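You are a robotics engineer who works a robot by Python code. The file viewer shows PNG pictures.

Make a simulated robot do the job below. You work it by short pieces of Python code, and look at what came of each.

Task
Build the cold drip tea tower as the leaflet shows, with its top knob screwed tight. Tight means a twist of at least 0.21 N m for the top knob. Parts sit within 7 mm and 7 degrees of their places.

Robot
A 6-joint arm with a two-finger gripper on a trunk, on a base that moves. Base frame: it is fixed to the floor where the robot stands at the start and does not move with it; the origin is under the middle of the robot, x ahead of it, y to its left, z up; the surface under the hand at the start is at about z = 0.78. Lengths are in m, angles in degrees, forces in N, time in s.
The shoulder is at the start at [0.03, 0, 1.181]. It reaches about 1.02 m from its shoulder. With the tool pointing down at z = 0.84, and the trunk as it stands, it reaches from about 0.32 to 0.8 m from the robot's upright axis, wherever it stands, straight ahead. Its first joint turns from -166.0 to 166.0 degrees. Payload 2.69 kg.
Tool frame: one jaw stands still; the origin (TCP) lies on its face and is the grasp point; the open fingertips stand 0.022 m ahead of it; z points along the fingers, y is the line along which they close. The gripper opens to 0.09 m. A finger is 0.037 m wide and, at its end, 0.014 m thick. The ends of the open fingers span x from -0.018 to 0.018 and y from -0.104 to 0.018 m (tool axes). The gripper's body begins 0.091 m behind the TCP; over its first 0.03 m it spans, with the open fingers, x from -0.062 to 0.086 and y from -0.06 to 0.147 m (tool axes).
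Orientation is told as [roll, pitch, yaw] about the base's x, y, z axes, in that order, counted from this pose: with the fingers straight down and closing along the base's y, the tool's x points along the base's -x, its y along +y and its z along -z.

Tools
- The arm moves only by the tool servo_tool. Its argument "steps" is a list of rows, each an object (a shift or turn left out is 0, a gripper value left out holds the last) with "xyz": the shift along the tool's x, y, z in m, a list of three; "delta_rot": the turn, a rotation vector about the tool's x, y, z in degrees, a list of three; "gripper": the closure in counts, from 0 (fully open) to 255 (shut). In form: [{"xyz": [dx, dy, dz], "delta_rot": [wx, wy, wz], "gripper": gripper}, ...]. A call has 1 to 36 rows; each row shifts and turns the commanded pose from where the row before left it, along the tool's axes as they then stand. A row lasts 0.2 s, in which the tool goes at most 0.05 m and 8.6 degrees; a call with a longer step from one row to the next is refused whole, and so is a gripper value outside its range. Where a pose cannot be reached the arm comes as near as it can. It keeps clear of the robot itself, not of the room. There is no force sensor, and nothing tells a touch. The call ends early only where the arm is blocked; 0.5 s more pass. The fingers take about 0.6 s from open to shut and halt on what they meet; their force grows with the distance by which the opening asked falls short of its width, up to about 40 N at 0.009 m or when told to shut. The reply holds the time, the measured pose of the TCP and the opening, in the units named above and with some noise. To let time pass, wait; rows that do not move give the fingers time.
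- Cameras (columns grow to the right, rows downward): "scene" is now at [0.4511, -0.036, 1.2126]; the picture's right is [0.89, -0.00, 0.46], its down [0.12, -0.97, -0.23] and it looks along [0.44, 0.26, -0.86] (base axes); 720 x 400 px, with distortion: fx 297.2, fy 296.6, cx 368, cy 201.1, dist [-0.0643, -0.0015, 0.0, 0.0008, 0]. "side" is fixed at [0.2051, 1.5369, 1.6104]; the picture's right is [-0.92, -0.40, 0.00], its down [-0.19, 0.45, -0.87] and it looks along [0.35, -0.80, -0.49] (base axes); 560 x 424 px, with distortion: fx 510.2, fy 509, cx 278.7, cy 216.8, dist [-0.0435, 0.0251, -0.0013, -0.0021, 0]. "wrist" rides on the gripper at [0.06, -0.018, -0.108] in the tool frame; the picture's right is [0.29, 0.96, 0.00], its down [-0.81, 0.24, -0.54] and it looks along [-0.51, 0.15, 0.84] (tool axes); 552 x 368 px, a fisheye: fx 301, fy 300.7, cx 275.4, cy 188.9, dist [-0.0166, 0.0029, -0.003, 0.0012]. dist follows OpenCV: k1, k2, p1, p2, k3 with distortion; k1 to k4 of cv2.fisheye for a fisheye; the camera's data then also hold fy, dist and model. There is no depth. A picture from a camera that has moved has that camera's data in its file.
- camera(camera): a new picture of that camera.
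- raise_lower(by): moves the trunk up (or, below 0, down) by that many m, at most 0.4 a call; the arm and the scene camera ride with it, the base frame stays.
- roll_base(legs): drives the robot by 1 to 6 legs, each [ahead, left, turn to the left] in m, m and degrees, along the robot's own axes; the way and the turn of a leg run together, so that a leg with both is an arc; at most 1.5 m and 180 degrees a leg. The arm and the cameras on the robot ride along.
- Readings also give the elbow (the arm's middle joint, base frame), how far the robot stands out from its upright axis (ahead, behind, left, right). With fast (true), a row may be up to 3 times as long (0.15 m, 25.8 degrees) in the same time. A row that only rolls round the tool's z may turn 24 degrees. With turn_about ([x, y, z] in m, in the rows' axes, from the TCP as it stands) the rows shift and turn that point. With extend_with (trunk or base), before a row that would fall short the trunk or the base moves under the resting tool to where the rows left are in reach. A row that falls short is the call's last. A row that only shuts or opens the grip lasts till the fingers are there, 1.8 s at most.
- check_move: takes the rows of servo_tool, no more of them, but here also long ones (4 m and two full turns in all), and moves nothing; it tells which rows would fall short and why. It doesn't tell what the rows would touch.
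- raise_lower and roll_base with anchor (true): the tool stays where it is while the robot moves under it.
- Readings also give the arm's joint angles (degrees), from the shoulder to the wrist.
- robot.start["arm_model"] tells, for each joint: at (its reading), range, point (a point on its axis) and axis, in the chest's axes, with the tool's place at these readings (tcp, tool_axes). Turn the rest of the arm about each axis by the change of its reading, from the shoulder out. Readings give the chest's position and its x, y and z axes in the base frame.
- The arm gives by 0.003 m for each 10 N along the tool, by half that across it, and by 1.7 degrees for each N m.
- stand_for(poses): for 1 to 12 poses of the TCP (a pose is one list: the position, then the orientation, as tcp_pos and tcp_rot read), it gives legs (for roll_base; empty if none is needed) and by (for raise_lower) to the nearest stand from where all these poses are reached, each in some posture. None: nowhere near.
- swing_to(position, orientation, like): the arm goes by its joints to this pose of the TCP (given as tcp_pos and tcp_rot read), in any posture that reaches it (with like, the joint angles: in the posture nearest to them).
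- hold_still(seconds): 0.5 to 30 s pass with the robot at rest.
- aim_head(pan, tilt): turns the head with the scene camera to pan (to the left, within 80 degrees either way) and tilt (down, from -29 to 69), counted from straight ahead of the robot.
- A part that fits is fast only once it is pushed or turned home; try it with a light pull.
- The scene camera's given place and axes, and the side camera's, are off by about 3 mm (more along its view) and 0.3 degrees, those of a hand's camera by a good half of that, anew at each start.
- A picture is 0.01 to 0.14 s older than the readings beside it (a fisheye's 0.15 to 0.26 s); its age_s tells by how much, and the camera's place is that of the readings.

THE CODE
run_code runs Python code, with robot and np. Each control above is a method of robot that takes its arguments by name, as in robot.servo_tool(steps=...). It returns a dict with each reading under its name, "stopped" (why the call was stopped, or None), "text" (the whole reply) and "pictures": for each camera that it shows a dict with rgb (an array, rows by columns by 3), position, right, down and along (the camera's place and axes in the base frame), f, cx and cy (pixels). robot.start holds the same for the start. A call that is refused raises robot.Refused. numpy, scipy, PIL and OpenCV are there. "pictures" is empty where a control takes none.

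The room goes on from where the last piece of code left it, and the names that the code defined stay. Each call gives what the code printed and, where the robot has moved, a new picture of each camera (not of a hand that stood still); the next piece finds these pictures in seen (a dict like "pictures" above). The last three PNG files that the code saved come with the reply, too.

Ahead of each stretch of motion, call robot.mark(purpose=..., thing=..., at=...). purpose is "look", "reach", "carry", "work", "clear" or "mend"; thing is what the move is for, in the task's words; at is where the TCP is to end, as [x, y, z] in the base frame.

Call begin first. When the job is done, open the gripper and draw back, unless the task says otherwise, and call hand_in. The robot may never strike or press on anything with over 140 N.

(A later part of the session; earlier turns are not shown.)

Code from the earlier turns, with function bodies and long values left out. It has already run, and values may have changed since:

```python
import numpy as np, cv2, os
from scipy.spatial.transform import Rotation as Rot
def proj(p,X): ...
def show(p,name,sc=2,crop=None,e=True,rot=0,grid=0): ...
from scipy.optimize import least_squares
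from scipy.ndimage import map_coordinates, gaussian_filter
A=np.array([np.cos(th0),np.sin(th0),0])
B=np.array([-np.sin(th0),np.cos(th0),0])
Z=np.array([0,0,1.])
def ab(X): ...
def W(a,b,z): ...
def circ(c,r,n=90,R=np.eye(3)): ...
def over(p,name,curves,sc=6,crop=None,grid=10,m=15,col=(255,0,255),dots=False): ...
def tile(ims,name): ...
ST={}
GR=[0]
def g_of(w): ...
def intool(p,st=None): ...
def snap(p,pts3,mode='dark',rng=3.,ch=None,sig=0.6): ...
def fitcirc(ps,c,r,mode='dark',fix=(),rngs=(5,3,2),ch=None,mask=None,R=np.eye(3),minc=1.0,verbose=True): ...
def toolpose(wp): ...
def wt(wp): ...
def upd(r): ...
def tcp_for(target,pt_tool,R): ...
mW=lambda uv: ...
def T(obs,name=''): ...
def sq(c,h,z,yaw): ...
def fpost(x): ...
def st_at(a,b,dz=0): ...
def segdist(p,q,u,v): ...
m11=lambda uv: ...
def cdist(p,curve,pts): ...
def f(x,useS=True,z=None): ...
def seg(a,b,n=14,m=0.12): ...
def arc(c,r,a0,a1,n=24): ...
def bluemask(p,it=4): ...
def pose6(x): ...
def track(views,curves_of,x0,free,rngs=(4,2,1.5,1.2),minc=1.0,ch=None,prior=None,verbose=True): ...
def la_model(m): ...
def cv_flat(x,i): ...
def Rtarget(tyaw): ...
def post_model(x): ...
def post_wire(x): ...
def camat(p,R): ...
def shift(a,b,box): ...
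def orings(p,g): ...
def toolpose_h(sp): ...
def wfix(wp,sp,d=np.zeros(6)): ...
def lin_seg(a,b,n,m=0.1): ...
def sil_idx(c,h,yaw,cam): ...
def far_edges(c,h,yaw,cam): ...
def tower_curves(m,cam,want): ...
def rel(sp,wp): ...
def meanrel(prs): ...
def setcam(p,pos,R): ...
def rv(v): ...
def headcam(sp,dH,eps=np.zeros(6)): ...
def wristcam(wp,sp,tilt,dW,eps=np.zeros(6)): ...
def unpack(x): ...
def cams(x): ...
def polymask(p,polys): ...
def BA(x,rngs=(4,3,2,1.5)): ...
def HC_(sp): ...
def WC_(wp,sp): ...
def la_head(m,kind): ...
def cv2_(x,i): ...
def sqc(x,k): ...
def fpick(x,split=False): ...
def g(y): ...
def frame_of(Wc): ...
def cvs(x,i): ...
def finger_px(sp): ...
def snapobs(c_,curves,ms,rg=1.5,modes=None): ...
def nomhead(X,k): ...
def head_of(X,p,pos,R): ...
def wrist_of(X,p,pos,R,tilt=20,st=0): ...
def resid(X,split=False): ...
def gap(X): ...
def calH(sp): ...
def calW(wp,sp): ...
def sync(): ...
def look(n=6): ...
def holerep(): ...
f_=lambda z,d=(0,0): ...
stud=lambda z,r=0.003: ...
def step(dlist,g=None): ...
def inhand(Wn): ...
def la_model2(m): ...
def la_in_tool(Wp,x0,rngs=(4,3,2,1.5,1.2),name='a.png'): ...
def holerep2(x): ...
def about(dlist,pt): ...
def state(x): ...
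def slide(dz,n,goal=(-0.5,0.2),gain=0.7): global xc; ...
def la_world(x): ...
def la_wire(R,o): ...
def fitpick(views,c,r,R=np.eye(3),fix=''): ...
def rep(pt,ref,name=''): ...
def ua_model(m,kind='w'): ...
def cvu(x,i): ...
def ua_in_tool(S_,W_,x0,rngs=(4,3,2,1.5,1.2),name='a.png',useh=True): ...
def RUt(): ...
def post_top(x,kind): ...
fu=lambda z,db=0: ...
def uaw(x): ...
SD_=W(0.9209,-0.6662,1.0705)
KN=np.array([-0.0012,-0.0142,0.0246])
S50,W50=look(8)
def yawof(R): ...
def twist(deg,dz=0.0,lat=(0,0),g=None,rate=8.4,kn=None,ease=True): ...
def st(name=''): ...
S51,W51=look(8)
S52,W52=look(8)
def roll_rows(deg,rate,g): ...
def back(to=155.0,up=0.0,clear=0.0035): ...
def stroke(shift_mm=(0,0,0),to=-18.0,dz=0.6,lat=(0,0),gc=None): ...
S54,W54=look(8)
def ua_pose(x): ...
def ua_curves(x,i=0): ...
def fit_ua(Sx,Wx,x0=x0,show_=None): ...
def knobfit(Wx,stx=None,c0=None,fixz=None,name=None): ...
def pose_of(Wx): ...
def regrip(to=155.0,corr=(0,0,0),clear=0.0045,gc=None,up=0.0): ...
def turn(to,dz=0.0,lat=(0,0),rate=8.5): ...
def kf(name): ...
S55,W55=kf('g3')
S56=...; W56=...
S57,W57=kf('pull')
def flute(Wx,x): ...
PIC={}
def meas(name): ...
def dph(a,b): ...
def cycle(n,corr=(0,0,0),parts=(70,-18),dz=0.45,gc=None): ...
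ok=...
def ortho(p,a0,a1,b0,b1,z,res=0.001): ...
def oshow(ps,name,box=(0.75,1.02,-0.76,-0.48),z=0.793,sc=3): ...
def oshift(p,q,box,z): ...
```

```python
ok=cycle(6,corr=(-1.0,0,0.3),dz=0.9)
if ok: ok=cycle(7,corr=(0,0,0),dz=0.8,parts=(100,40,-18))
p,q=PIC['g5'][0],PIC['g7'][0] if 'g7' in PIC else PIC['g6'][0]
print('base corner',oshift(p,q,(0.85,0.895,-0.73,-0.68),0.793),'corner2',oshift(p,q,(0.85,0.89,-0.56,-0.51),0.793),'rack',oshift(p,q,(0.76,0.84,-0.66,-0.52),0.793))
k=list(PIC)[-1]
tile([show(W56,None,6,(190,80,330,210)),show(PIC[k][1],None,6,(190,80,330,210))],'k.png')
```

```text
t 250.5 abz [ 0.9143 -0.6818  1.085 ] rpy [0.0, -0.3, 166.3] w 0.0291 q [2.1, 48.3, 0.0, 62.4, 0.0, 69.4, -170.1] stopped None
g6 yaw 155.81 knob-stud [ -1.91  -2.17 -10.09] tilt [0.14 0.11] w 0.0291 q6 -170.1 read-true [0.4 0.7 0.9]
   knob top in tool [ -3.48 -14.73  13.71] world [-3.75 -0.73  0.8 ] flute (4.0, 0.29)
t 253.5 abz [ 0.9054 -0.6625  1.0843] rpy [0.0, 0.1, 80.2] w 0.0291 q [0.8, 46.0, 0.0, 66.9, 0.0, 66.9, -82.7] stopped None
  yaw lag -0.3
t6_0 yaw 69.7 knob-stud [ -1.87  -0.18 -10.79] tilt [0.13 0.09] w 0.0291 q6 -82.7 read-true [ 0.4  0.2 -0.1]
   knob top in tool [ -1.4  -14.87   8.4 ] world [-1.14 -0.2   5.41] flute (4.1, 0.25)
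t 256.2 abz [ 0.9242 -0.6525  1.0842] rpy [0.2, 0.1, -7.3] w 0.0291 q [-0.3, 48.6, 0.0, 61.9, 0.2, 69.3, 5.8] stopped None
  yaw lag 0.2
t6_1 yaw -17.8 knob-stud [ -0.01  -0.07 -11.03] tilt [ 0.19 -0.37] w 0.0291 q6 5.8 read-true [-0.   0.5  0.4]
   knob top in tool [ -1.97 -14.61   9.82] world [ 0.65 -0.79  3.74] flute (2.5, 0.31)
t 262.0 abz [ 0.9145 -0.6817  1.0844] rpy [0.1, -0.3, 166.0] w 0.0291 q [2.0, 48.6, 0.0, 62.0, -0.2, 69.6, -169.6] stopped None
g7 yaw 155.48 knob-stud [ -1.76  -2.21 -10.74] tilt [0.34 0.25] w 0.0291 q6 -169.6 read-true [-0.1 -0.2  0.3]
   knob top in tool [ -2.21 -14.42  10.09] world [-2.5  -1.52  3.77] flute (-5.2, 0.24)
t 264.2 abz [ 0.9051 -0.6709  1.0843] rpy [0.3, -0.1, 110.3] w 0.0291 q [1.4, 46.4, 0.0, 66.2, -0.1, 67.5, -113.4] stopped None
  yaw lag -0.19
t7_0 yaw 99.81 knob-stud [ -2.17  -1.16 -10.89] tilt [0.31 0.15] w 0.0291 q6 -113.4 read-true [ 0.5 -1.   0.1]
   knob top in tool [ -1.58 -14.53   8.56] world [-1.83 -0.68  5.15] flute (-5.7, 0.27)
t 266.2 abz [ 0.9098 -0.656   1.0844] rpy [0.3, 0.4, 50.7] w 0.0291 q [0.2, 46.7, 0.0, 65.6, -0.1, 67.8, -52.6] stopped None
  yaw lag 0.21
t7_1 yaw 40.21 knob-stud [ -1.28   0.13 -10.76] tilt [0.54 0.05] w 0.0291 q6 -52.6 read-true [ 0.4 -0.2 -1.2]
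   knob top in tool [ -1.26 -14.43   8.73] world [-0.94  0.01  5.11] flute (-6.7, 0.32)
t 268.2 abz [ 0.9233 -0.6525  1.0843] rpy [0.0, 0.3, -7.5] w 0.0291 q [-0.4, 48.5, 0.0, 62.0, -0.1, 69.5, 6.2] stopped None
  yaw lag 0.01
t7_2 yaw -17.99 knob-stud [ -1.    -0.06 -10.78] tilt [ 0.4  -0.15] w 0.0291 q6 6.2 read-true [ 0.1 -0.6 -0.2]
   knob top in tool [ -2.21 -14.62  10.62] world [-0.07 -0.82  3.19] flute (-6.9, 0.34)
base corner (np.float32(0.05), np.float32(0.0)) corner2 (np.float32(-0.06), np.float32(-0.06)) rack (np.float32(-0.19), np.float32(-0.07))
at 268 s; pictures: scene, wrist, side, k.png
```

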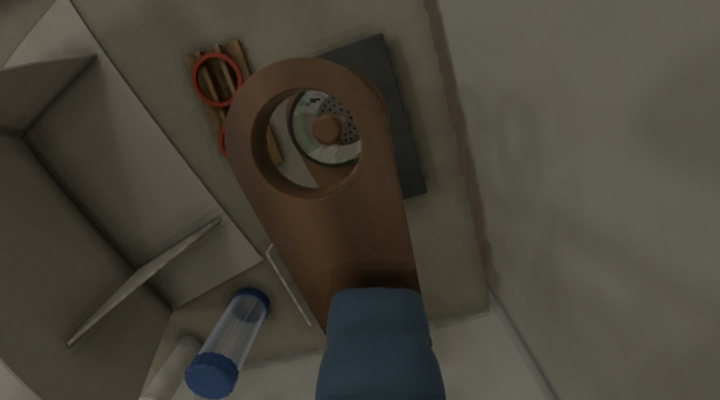

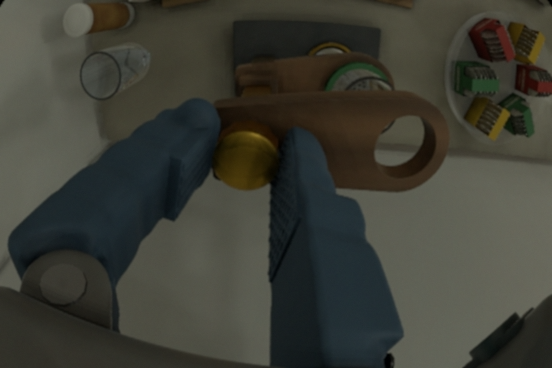

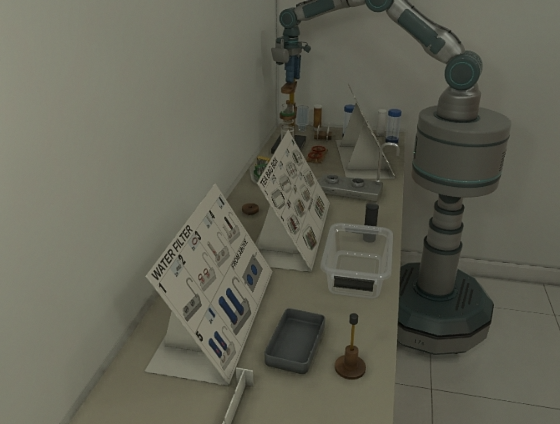

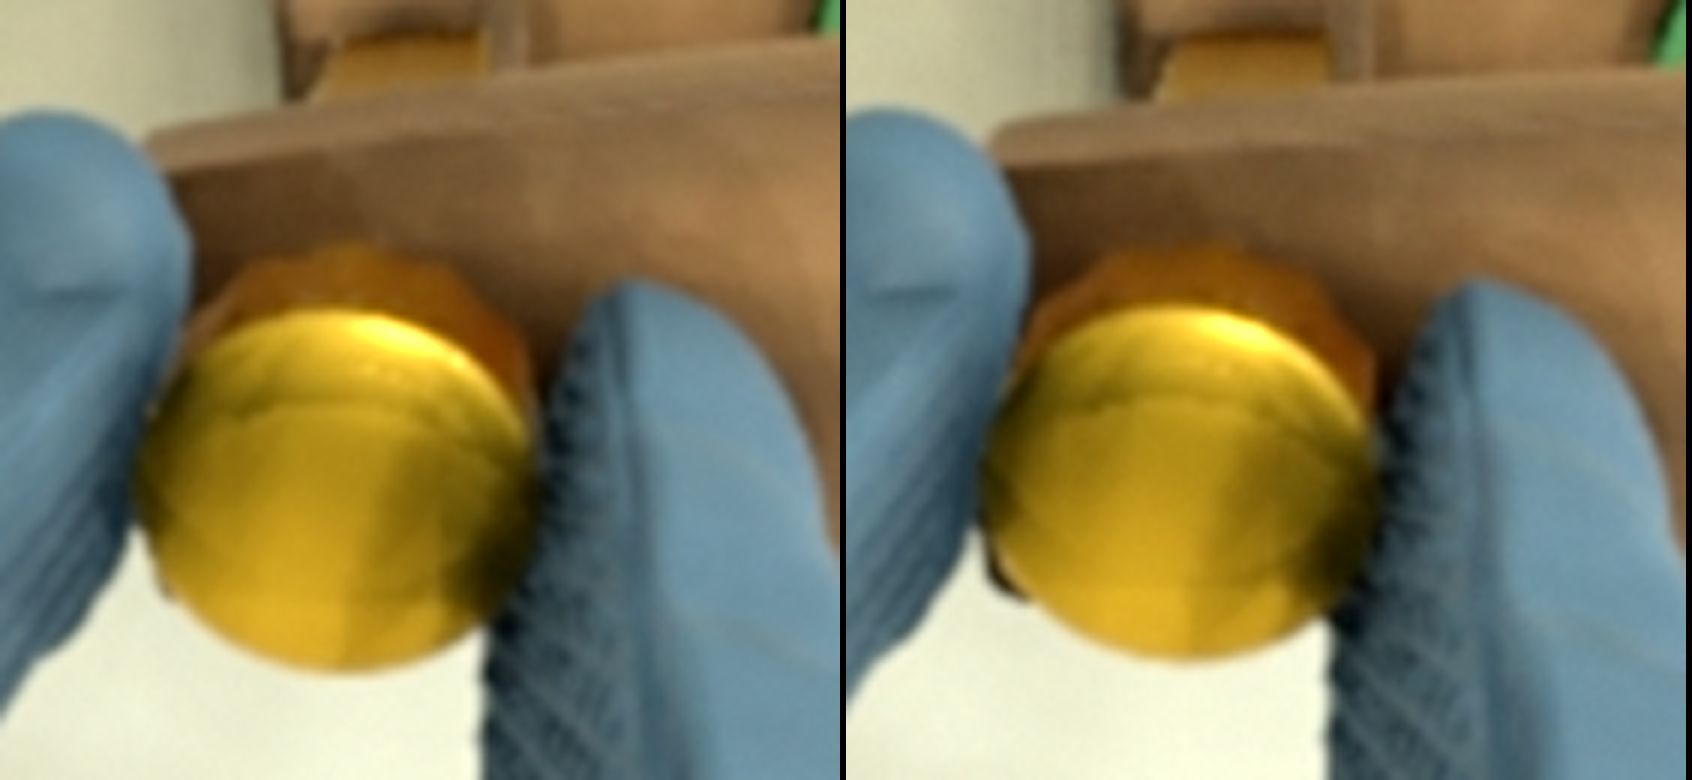

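```python
def ua_hole(Sx,Wx,g=(0.919,-0.5815,1.054),name=None):
    best=None
    for da in (0,0.003,0.006,-0.003):
        c,r=fitcirc([Sx],W(g[0]+da,g[1],g[2]),0.0188,mode='edge',fix='r',rngs=(6,3,2),verbose=False)
        uv,n,ok,cn=snap(Sx,circ(c,0.0188),'edge',2); e=np.median(np.abs(((proj(Sx,circ(c,0.0188))-uv)*n).sum(1)[ok]))
        if best is None or e<best[0]: best=(e,c)
    print('hole',ab(best[1]),round(best[0],2)); return best[1]
ims=[]
for n,(Sx,Wx) in [('52',(S52,W52)),('54',(S54,W54)),('56',(S56,W56)),('57',(S57,W57))]+[(k,PIC[k][:2]) for k in ['t4_1','t5_1','t6_1','t7_2']]:
    print(n,end=' '); c=ua_hole(Sx,Wx)
    if n in('52','t7_2'): ims.append(over(Sx,None,[circ(c,0.0188)],sc=4,m=40,dots=True))
tile(ims,'k.png')
oshow([S51,PIC['t6_0'][0],PIC['t7_1'][0]],'k2.png',box=(0.87,0.97,-0.70,-0.54),z=1.055,sc=3.5)
```

```text
52 hole [ 0.9211 -0.5812  1.0537] 0.2
54 hole [ 0.9199 -0.5826  1.0378] 0.3
56 hole [ 0.9201 -0.5816  1.0531] 0.3
57 hole [ 0.9204 -0.5832  1.0382] 0.2
t4_1 hole [ 0.9208 -0.5824  1.0529] 0.25
t5_1 hole [ 0.9206 -0.5823  1.0532] 0.2
t6_1 hole [ 0.9202 -0.5823  1.053 ] 0.2
t7_2 hole [ 0.9205 -0.5833  1.0377] 0.2
at 268 s; pictures: k.png, k2.png
```

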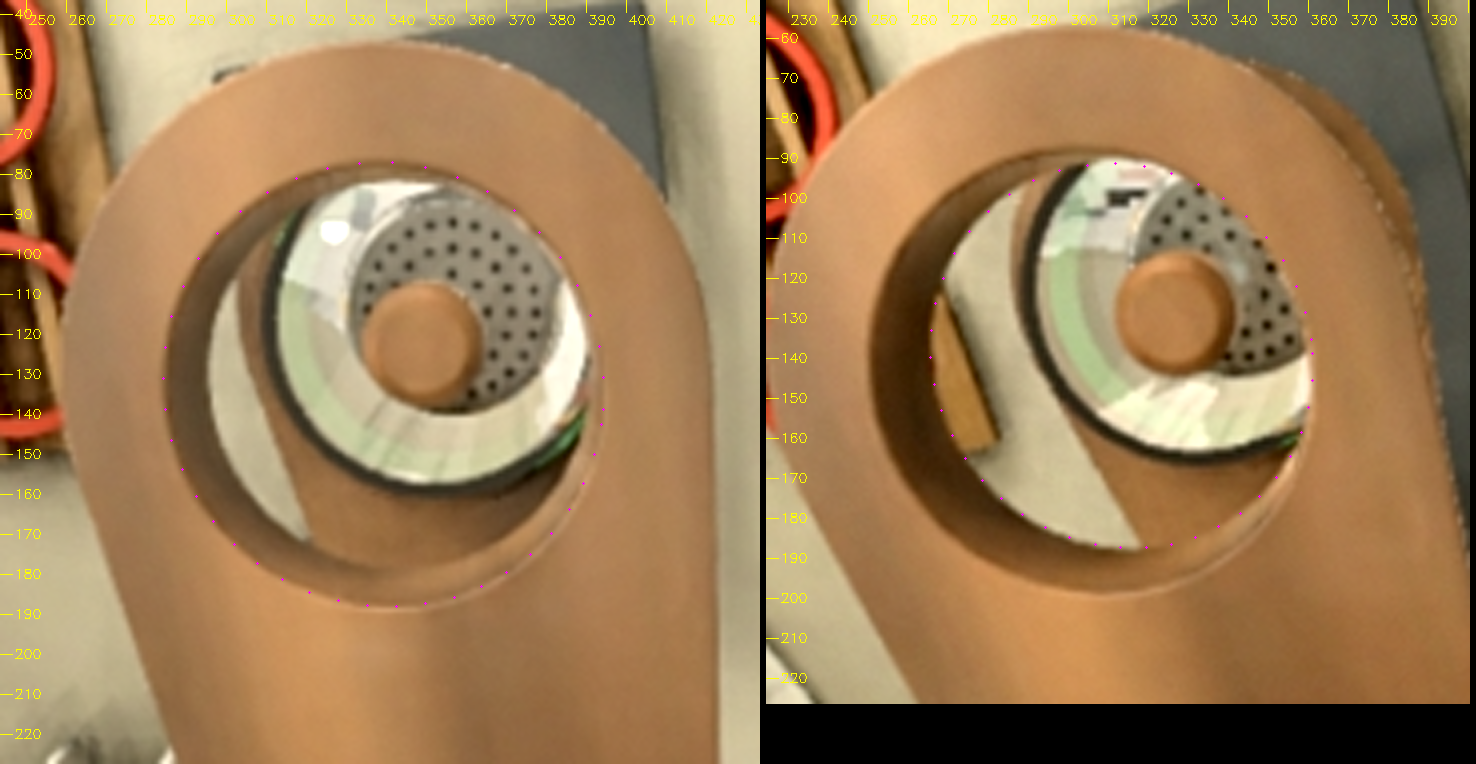

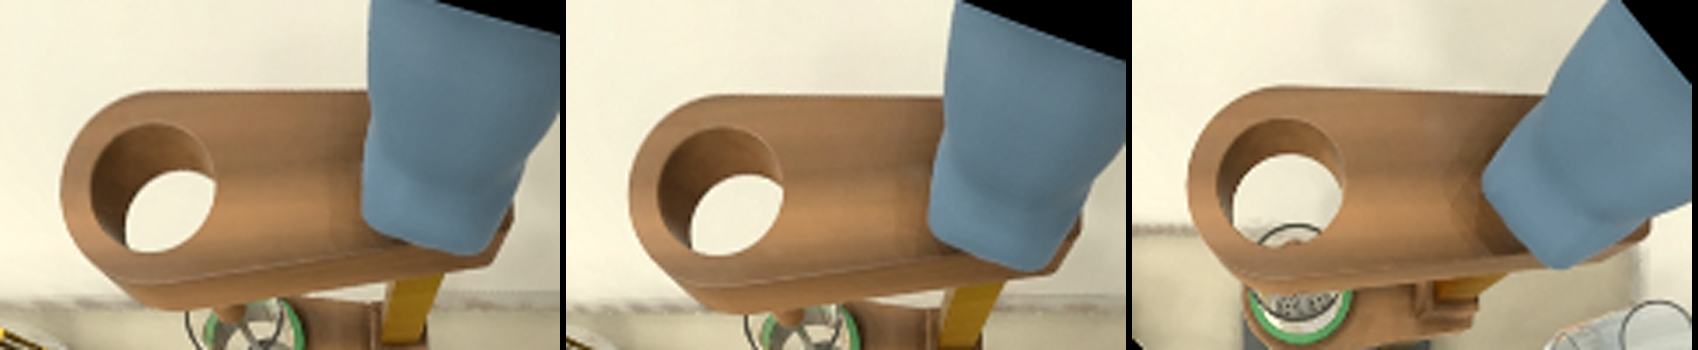

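```python
def cycle(n,corr=(0,0,0),parts=(70,-18),dz=0.0,gc=None,up=0.0):
    regrip(155.5,corr=corr,gc=gc,up=up); p0=meas('g%d'%n)
    if not(0.027<ST['grip_width']<0.0305) or ST['stopped']: return False
    for k,to in enumerate(parts):
        turn(to,dz=dz/len(parts)); lag=yawof(ST['R'])-to; p=meas('t%d_%d'%(n,k))
        if ST['stopped'] or lag>0.4 or abs(dph(p,p0))>4: print('RESISTANCE',lag,dph(p,p0)); return False
    return True
ok=cycle(8,corr=(0,0,-2.3),up=2.3,parts=(100,40,-18))
k=list(PIC)[-1]
if ok: c=ua_hole(*PIC[k][:2])
tile([show(PIC['t7_2'][1],None,6,(190,80,330,210)),show(PIC[k][1],None,6,(190,80,330,210))],'k.png')
```

```text
t 274.4 abz [ 0.9139 -0.6817  1.087 ] rpy [0.0, -0.1, 165.8] w 0.0291 q [2.1, 48.0, 0.0, 62.6, 0.0, 69.2, -169.7] stopped None
g8 yaw 155.35 knob-stud [-2.13 -2.12 -8.15] tilt [0.   0.14] w 0.0291 q6 -169.7 read-true [ 0.6  0.4 -0.8]
   knob top in tool [ -1.76 -14.56  12.26] world [-2.49 -1.53  4.19] flute (-13.7, 0.31)
t 276.3 abz [ 0.9049 -0.6709  1.0868] rpy [0.2, 0.0, 110.3] w 0.0291 q [1.4, 46.5, 0.0, 65.7, -0.2, 68.0, -113.3] stopped None
  yaw lag -0.22
t8_0 yaw 99.78 knob-stud [-2.37 -1.21 -8.37] tilt [0.4  0.29] w 0.0291 q6 -113.3 read-true [-0.   0.6 -1.7]
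   knob top in tool [ -1.72 -14.35  12.16] world [-2.23 -0.61  4.06] flute (-13.7, 0.32)
t 278.4 abz [ 0.9095 -0.656   1.0868] rpy [0.0, 0.2, 50.4] w 0.0291 q [0.1, 46.4, 0.0, 65.7, -0.2, 67.8, -52.3] stopped None
  yaw lag -0.06
t8_1 yaw 39.94 knob-stud [-1.53  0.03 -8.39] tilt [0.4  0.13] w 0.0291 q6 -52.3 read-true [-0.5 -1.7  0.2]
   knob top in tool [ -1.09 -14.48  11.59] world [-1.34 -0.23  4.61] flute (-14.8, 0.26)
t 280.3 abz [ 0.924  -0.6527  1.0866] rpy [-0.2, 0.2, -7.2] w 0.0291 q [-0.4, 48.5, 0.0, 61.7, -0.1, 69.8, 6.0] stopped None
  yaw lag 0.19
t8_2 yaw -17.81 knob-stud [-0.26 -0.29 -8.54] tilt [ 0.35 -0.17] w 0.0291 q6 6.0 read-true [-0.5 -0.3  0.3]
   knob top in tool [ -1.56 -14.59  12.88] world [ 0.03 -0.8   3.18] flute (-14.5, 0.26)
hole [ 0.9215 -0.5831  1.0402] 0.2
at 280 s; pictures: scene, wrist, side, k.png
```

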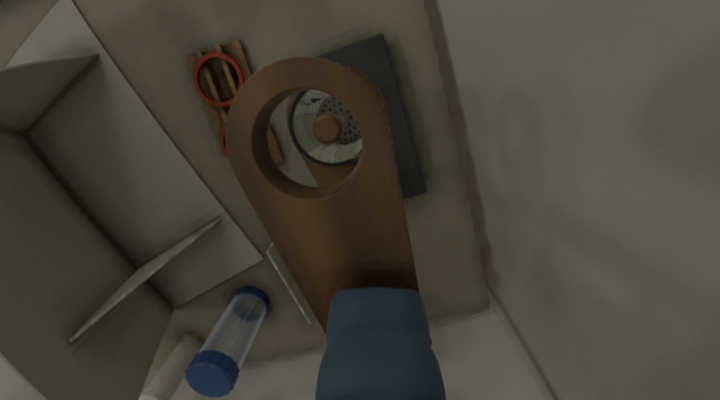

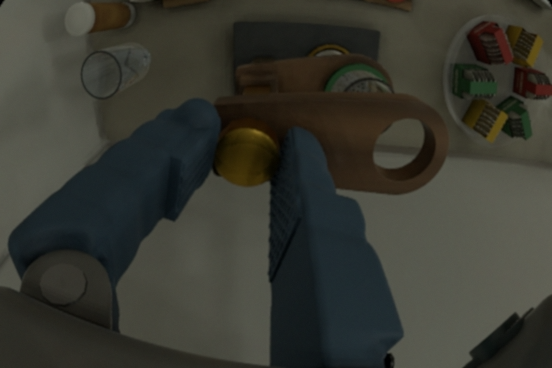

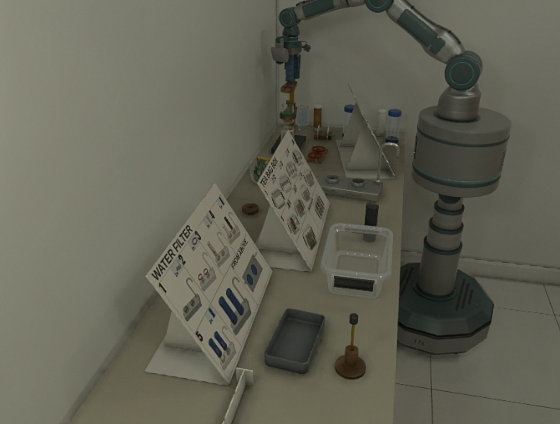

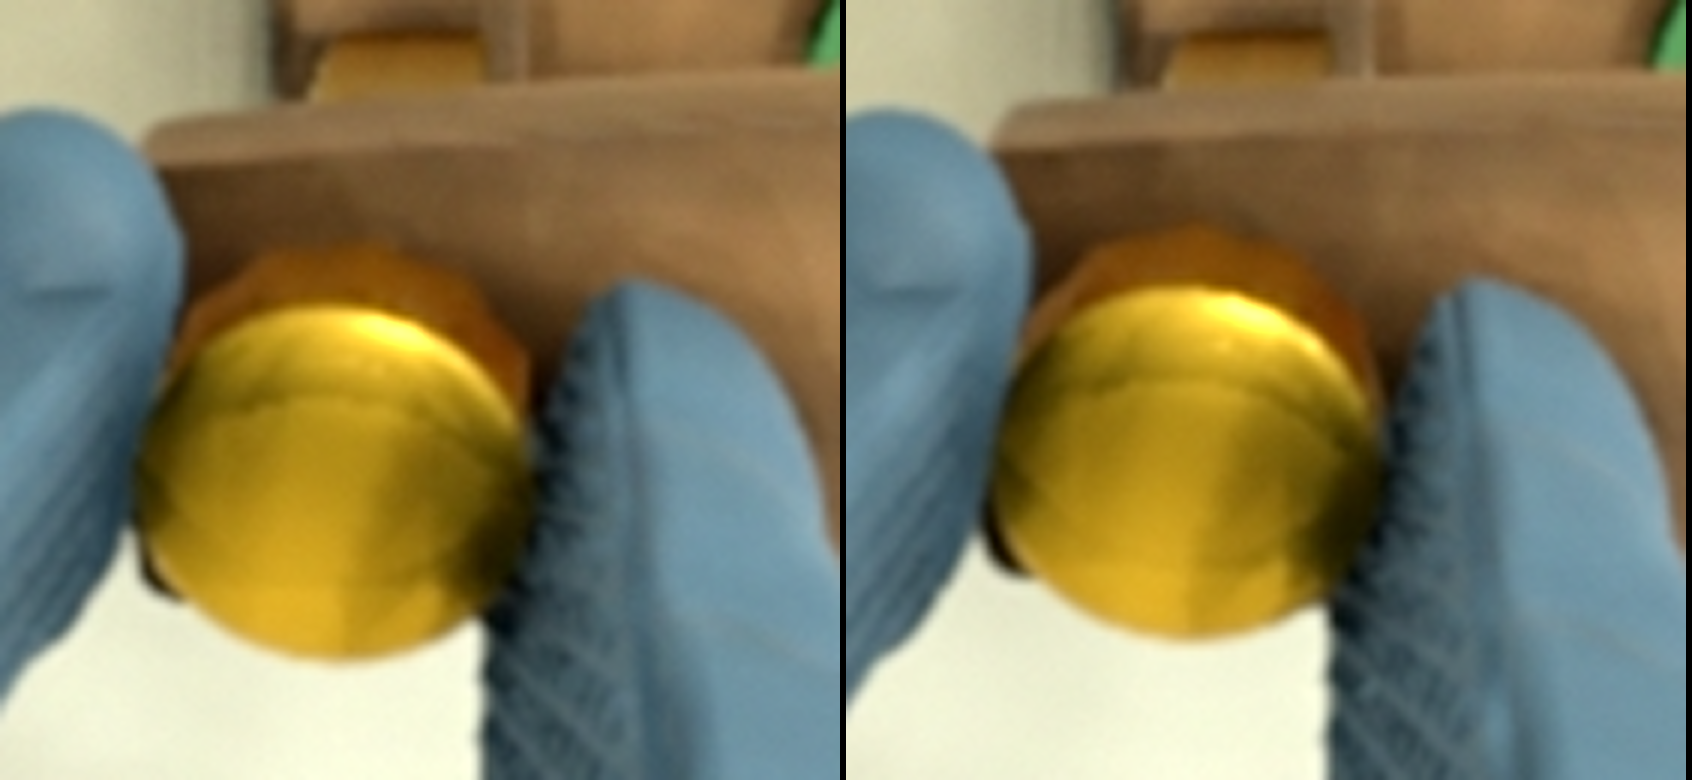

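```python
regrip(155.5,corr=(0,0,1.3)); p0=meas('g9'); CY=yawof(ST['R'])
def tw(d,dz=0.0,rate=8.5,name='x'):
    global CY
    rr=roll_rows(d,rate,GR[0]) if abs(d)>8.5 else [dict(delta_rot=[0,0,-d/2],gripper=GR[0]) for _ in range(2)]
    tot=sum(x['delta_rot'][2] for x in rr)
    for x in rr: x['xyz']=[0,0,dz*x['delta_rot'][2]/tot/1000]
    r=upd(robot.servo_tool(steps=rr,turn_about=[float(v) for v in KN])); CY+=d
    lag=yawof(ST['R'])-CY; p=meas(name); print('   >>> lag',round(lag,2),'phase',p,'stopped',r['stopped']); return lag,p
for k in range(6):
    lag,p=tw(-29,dz=1.5 if k==0 else 0,name='t9_%d'%k)
    if lag>0.3 or abs(dph(p,p0))>3: print('RESISTANCE'); break
k=list(PIC)[-1]
oshow([PIC['t6_0'][0],PIC[k][0]],'k.png')
```

```text
t 286.4 abz [ 0.9133 -0.6814  1.0864] rpy [0.1, 0.0, 165.9] w 0.0291 q [2.0, 48.0, 0.0, 62.8, -0.2, 69.0, -169.7] stopped None
g9 yaw 155.57 knob-stud [-2.78 -1.95 -8.74] tilt [-0.07  0.36] w 0.0291 q6 -169.7 read-true [-0.3  0.4 -0.9]
   knob top in tool [ -1.25 -14.33  13.11] world [-2.79 -1.74  2.75] flute (8.0, 0.23)
t9_0 yaw 126.62 knob-stud [-2.85 -1.15 -9.08] tilt [-0.19  0.29] w 0.0291 q6 -140.6 read-true [-0.1  0.5  0.4]
   knob top in tool [ -0.87 -14.52  11.71] world [-2.44 -1.15  3.81] flute (7.6, 0.28)
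   >>> lag 0.05 phase 7.6 stopped None
t9_1 yaw 97.5 knob-stud [-2.68 -0.14 -9.34] tilt [0.18 0.07] w 0.0291 q6 -111.1 read-true [-0.2  0.9 -0.1]
   knob top in tool [ -0.58 -14.61  11.28] world [-2.15 -0.68  3.97] flute (5.9, 0.25)
   >>> lag -0.06 phase 5.9 stopped None
t9_2 yaw 68.34 knob-stud [-1.25  2.03 -9.5 ] tilt [0.25 0.04] w 0.0291 q6 -81.2 read-true [ 0.8 -0.3 -0.5]
   knob top in tool [ -9.17 -13.25  26.14] world [  0.8    9.78 -11.05] flute (13.6, 0.01)
   >>> lag -0.22 phase 13.6 stopped None
RESISTANCE
at 291 s; pictures: scene, wrist, side, k.png
```

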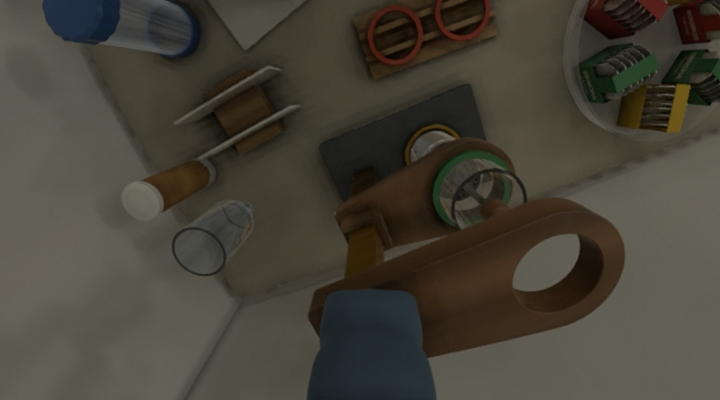

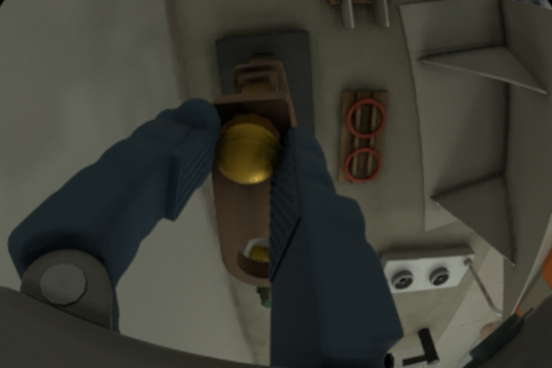

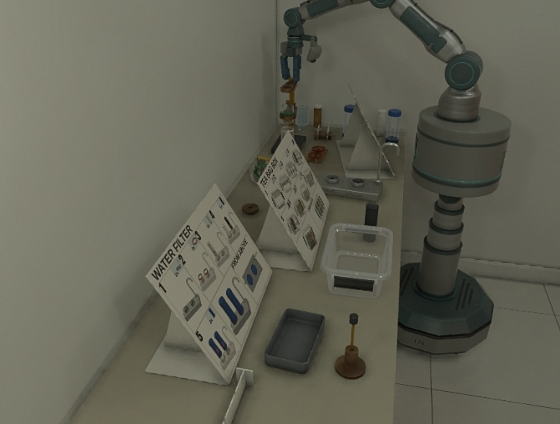

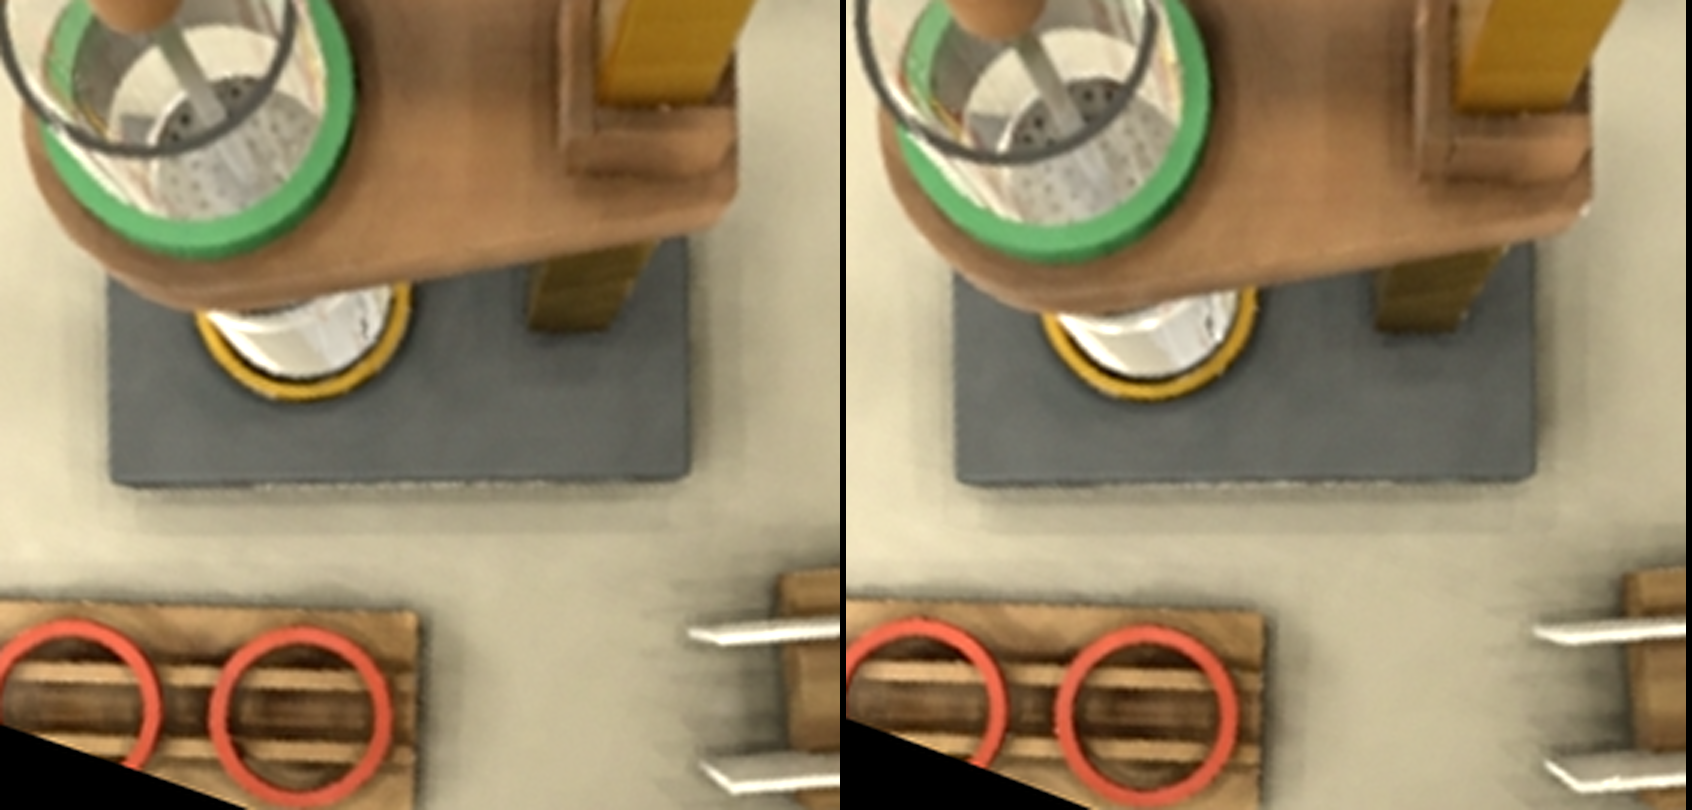

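```python
ims=[]
for k in ['t9_0','t9_1','t9_2']:
    Wx=PIC[k][1]; x,n_,e=knobfit(Wx,pose_of(Wx),c0=(0.001,-0.0145,0.012) if k=='t9_2' else (-0.0008,-0.0145,0.012)); print(k,(x*1000).round(2),n_,e,flute(Wx,x),(ab(pose_of(Wx)['p']+pose_of(Wx)['R']@x-SD_)*1000).round(2))
    ims.append(over(intool(Wx,pose_of(Wx)),None,[circ(x,0.015),circ(x+[0,0,0.0158],0.015)],sc=5,crop=(195,85,305,205),dots=True))
tile(ims,'k.png')
```

```text
t9_0 [ -0.88 -14.52  11.74] 61 0.13407519303160595 (7.6, 0.28) [-2.45 -1.15  3.79]
t9_1 [ -0.61 -14.63  11.35] 65 0.11472844779513912 (5.8, 0.25) [-2.14 -0.65  3.91]
t9_2 [  1.21 -14.8   11.15] 67 0.20498818630398205 (-6.1, 0.29) [-1.53 -0.42  3.95]
at 291 s; pictures: k.png
```

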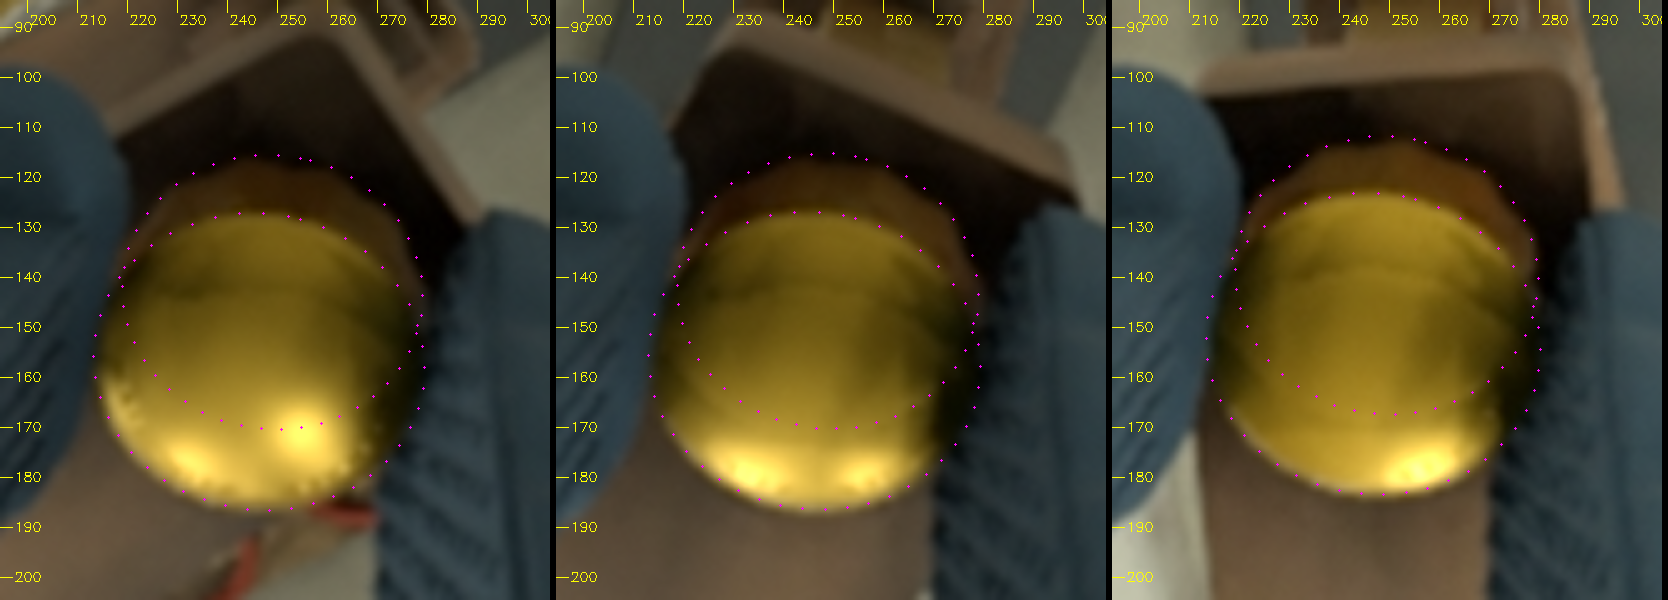

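```python
_kf0=knobfit
def knobfit(Wx,stx=None,c0=None,fixz=None,name=None):
    global KC
    x,k,e=_kf0(Wx,stx,KC if c0 is None else c0,fixz,name)
    if e<0.35 and abs(x[2]-KC[2])<0.003: KC=x.copy()
    return x,k,e
KC=np.array([0.0012,-0.0146,0.0115])
KN=np.array([0.0012,-0.0143,0.0275])
GF=g_of(0.019)
r=upd(robot.servo_tool(steps=[dict(gripper=GF),dict(xyz=[0,0,0.0025],gripper=GF)])); GR[0]=GF
p0=meas('firm'); print('lag',yawof(ST['R'])-CY); SF=PIC['firm'][0]
def basecheck(q,p=None):
    p=SF if p is None else p
    c1=oshift(p,q,(0.85,0.895,-0.73,-0.68),0.793); c2=oshift(p,q,(0.85,0.89,-0.56,-0.51),0.793); print('   base',c1,c2,'turn',np.degrees((c2[0]-c1[0])/180).round(2)); return np.degrees((c2[0]-c1[0])/180)
basecheck(SF,PIC['t9_2'][0])
for k in range(4):
    lag,p=tw(-4,name='f%d'%k); bt=basecheck(PIC['f%d'%k][0])
    if lag>0.65 or abs(dph(p,p0))>3 or abs(bt)>0.5: break
```

```text
firm yaw 68.34 knob-stud [ -1.96  -0.31 -12.39] tilt [ 0.41 -0.02] w 0.0288 q6 -81.2 read-true [ 0.9 -0.2 -0.5]
   knob top in tool [  1.41 -14.4   10.6 ] world [-1.83 -0.55  4.51] flute (-6.6, 0.26)
lag -0.22955104433307838
   base (np.float32(0.03), np.float32(-0.04)) (np.float32(0.02), np.float32(0.04)) turn -0.0
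f0 yaw 64.74 knob-stud [ -1.87  -0.21 -12.37] tilt [ 0.42 -0.02] w 0.0288 q6 -77.5 read-true [ 0.8 -0.6 -0.2]
   knob top in tool [  1.46 -14.37  10.49] world [-1.8  -0.49  4.64] flute (-7.9, 0.27)
   >>> lag 0.18 phase -7.9 stopped None
   base (np.float32(-0.09), np.float32(0.41)) (np.float32(1.06), np.float32(0.29)) turn 0.37
f1 yaw 60.95 knob-stud [ -1.77  -0.19 -12.46] tilt [ 0.41 -0.04] w 0.0288 q6 -73.7 read-true [ 1.   0.5 -0.5]
   knob top in tool [  1.49 -14.33  10.39] world [-1.76 -0.47  4.64] flute (-7.2, 0.24)
   >>> lag 0.39 phase -7.2 stopped None
   base (np.float32(-0.03), np.float32(0.59)) (np.float32(1.2), np.float32(0.17)) turn 0.39
f2 yaw 56.84 knob-stud [ -1.68  -0.21 -12.46] tilt [ 0.4  -0.07] w 0.0288 q6 -69.5 read-true [ 0.5  0.4 -0.9]
   knob top in tool [  1.51 -14.36  10.33] world [-1.68 -0.53  4.71] flute (-6.9, 0.23)
   >>> lag 0.27 phase -6.9 stopped None
   base (np.float32(0.35), np.float32(0.13)) (np.float32(0.56), np.float32(-0.21)) turn 0.07
f3 yaw 52.95 knob-stud [ -1.67  -0.16 -12.48] tilt [ 0.4  -0.12] w 0.0288 q6 -65.6 read-true [ 0.7 -1.1 -0.4]
   knob top in tool [  1.49 -14.36  10.36] world [-1.67 -0.46  4.67] flute (-7.9, 0.24)
   >>> lag 0.39 phase -7.9 stopped None
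   base (np.float32(0.18), np.float32(0.46)) (np.float32(1.84), np.float32(0.12)) turn 0.53
at 294 s; pictures: scene, wrist, side
```

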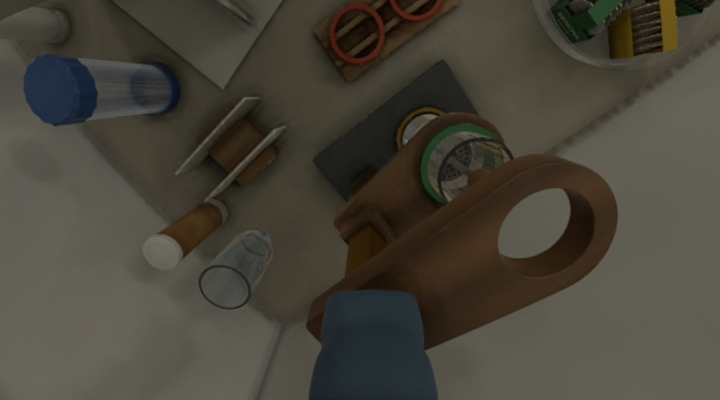

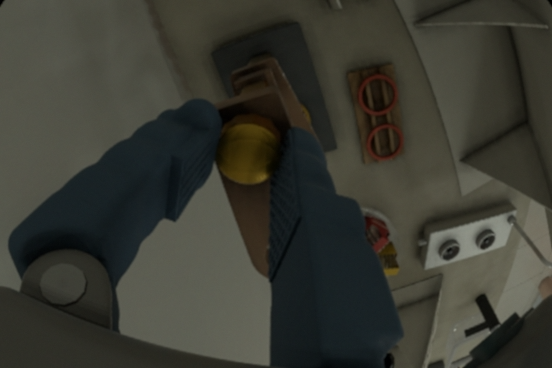

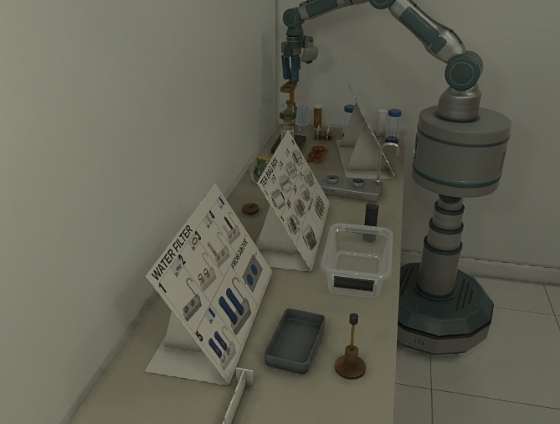

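```python
def base_curves(x,i=0):
    R=Rot.from_rotvec(Z*x[2]).as_matrix(); o=W(x[0],x[1],0.793)
    P=lambda a,b:o+R@W(a,b,0)
    return [seg(P(0,0.008),P(0,0.185),40),seg(P(0.008,0),P(0.05,0),14)]
XB0=np.array([0.860,-0.7093,np.radians(0.5)])
def basefit(Sx,x0=None,name=None):
    x=track([Sx],base_curves,XB0 if x0 is None else x0,[0,1,2],rngs=(4,2,1.5,1.2),verbose=False)
    if name: over(Sx,name,base_curves(x),sc=5,dots=True)
    return x
for k in ['t5_0','t6_0','t7_1','t8_1','t9_2','firm','f0','f1','f2','f3']:
    x=basefit(PIC[k][0],name='k.png' if k=='f3' else None); print(k,x[:2].round(4),np.degrees(x[2]).round(2))
for k in ['t8_1','f3']:
    print(k,end=' '); ua_hole(*PIC[k][:2],g=(0.9215,-0.583,1.055))
```

```text
t5_0 [ 0.8612 -0.7099] 0.9
t6_0 [ 0.8604 -0.7104] 0.54
t7_1 [ 0.8604 -0.7105] 0.13
t8_1 [ 0.8607 -0.7103] 0.24
t9_2 [ 0.8605 -0.7104] 0.64
firm [ 0.8605 -0.7104] 0.68
f0 [ 0.8603 -0.71  ] 0.32
f1 [ 0.8599 -0.71  ] 0.07
f2 [ 0.8602 -0.7106] 0.46
f3 [ 0.8599 -0.7102] 0.03
t8_1 hole [ 0.9201 -0.5822  1.0555] 0.1
f3 hole [ 0.9218 -0.5825  1.0569] 0.2
at 294 s; pictures: k.png
```

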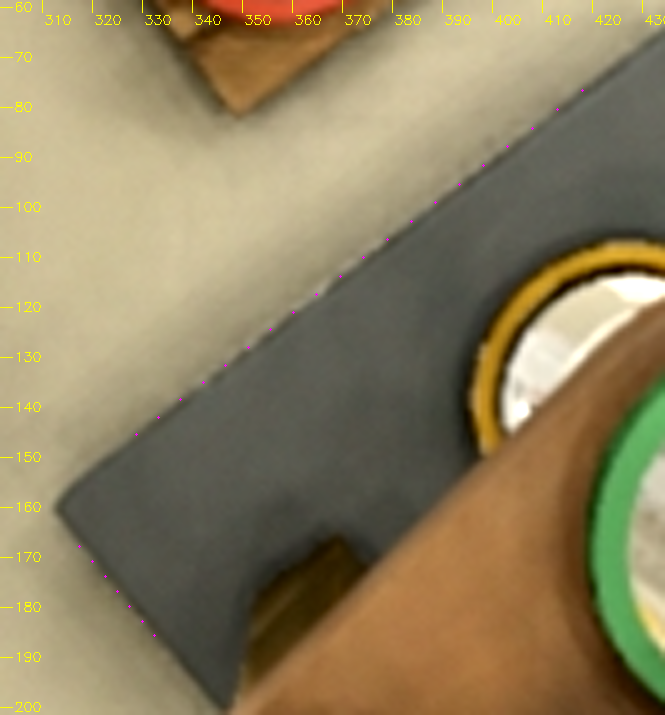

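```python
for k in range(4,10):
    lag,p=tw(-7,name='f%d'%k); x=basefit(PIC['f%d'%k][0]); bt=np.degrees(x[2]); print('   base',x[:2].round(4),bt.round(2), 'reading yaw lag',round(ST['tcp_rot'][2]-10.5-CY,2))
    if lag>0.8 or abs(dph(p,p0))>3.5 or abs(bt-0.3)>1.0: break
basefit(PIC['f%d'%k][0],name='k.png')
```

```text
f4 yaw 45.98 knob-stud [ -1.48  -0.1  -12.45] tilt [ 0.29 -0.15] w 0.0288 q6 -58.6 read-true [ 1.1  0.3 -1. ]
   knob top in tool [  1.38 -14.42  10.54] world [-1.43 -0.36  4.51] flute (-7.6, 0.27)
   >>> lag 0.42 phase -7.6 stopped None
   base [ 0.86   -0.7102] 0.02 reading yaw lag 0.43
f5 yaw 39.09 knob-stud [ -1.26  -0.07 -12.48] tilt [ 0.16 -0.22] w 0.0288 q6 -51.6 read-true [0.4 0.1 0.2]
   knob top in tool [  1.24 -14.42  10.82] world [-1.17 -0.25  4.2 ] flute (-7.1, 0.3)
   >>> lag 0.53 phase -7.1 stopped None
   base [ 0.8602 -0.7106] 0.14 reading yaw lag 0.53
f6 yaw 31.99 knob-stud [ -1.11  -0.15 -12.49] tilt [ 0.12 -0.25] w 0.0288 q6 -44.4 read-true [ 0.9 -0.9  0.3]
   knob top in tool [  0.93 -14.18  11.68] world [-0.91  0.02  3.33] flute (-9.0, 0.27)
   >>> lag 0.42 phase -9.0 stopped None
   base [ 0.8604 -0.7111] 0.42 reading yaw lag 0.43
f7 yaw 25.17 knob-stud [ -0.84  -0.11 -12.59] tilt [-0.03 -0.18] w 0.0288 q6 -37.5 read-true [ 1.2 -0.1 -0. ]
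   knob top in tool [  0.7  -14.24  12.24] world [-0.42  0.11  2.67] flute (-7.1, 0.28)
   >>> lag 0.6 phase -7.1 stopped None
   base [ 0.8602 -0.7113] 0.44 reading yaw lag 0.53
f8 yaw 17.84 knob-stud [ -0.09  -0.16 -12.59] tilt [-0.06 -0.06] w 0.0283 q6 -30.0 read-true [ 0.2 -1.6 -0.3]
   knob top in tool [  1.61 -14.34  11.98] world [-0.49 -0.34  2.93] flute (-10.6, 0.32)
   >>> lag 0.27 phase -10.6 stopped None
   base [ 0.8599 -0.7111] 0.26 reading yaw lag 0.23
at 298 s; pictures: scene, wrist, side, k.png
```

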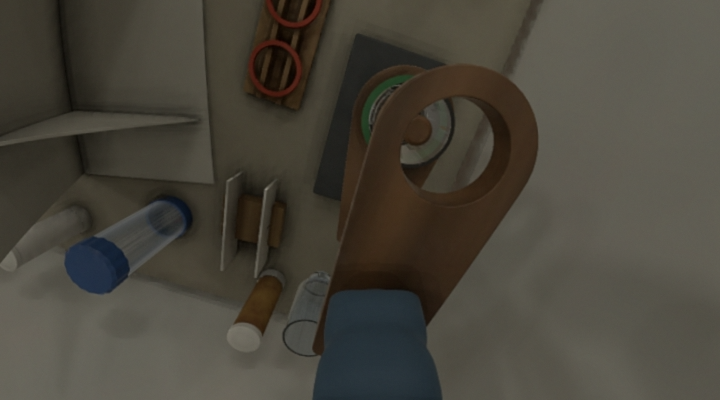

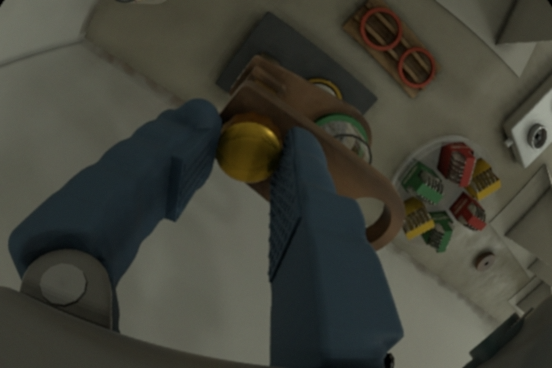

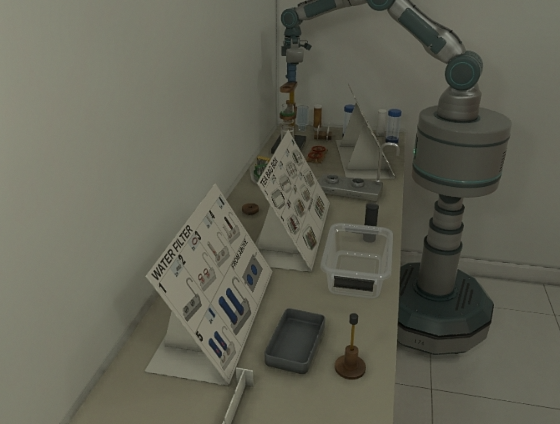

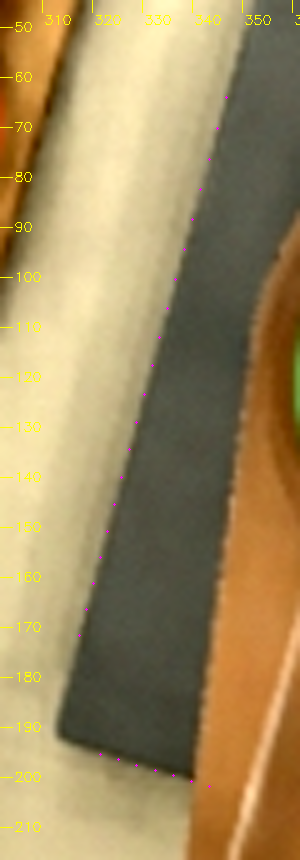

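```python
for k in (9,):
    lag,p=tw(-7,name='f%d'%k); x=basefit(PIC['f%d'%k][0]); bt=np.degrees(x[2]); print('   base',x[:2].round(4),bt.round(2), 'reading yaw lag',round(ST['tcp_rot'][2]-10.5-CY,2))
ims=[]
for k in ['f6','f7','f8','f9']:
    Wx=PIC[k][1]; x=PIC[k][2]
    ims.append(over(intool(Wx,pose_of(Wx)),None,[circ(x,0.015)],sc=4.5,crop=(200,90,300,200),dots=True))
tile(ims,'k.png')
print(ST['text'])
```

```text
f9 yaw 11.24 knob-stud [ -0.53  -0.5  -12.66] tilt [0.23 0.08] w 0.0283 q6 -23.1 read-true [ 0.  -1.2 -0.8]
   knob top in tool [  1.02 -14.17  12.25] world [-0.31 -0.31  2.59] flute (14.0, 0.32)
   >>> lag 0.68 phase 14.0 stopped None
   base [ 0.8598 -0.7113] 0.26 reading yaw lag 0.73
t: 298.5
tcp_pos: [1.0226, -0.4752, 1.0845]
tcp_rot: [-0.2, 0.0, 21.8]
grip_width: 0.0283
joint angles: [-0.3, 47.9, 0.0, 63.2, -0.2, 68.7, -23.1]
elbow: [0.6557, -0.4629, 1.4226]
joints allow a turn about the tool's z of: [190.0, -150.0]
trunk travel left (down, up): [-0.25, 0.29]
robot x, y, heading: [0.2949, -0.4576, -1.7]
stands out: [0.773, 0.27, 0.27, 0.27]
chest position: [0.3011, -0.4554, 1.1808]
chest axes: [[0.9995, -0.0306, -0.0037], [0.0306, 0.9995, 0.0001], [0.0037, -0.0002, 1.0]]
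head pan, tilt: [0.0, 20.0]
at 299 s; pictures: scene, wrist, side, k.png
```

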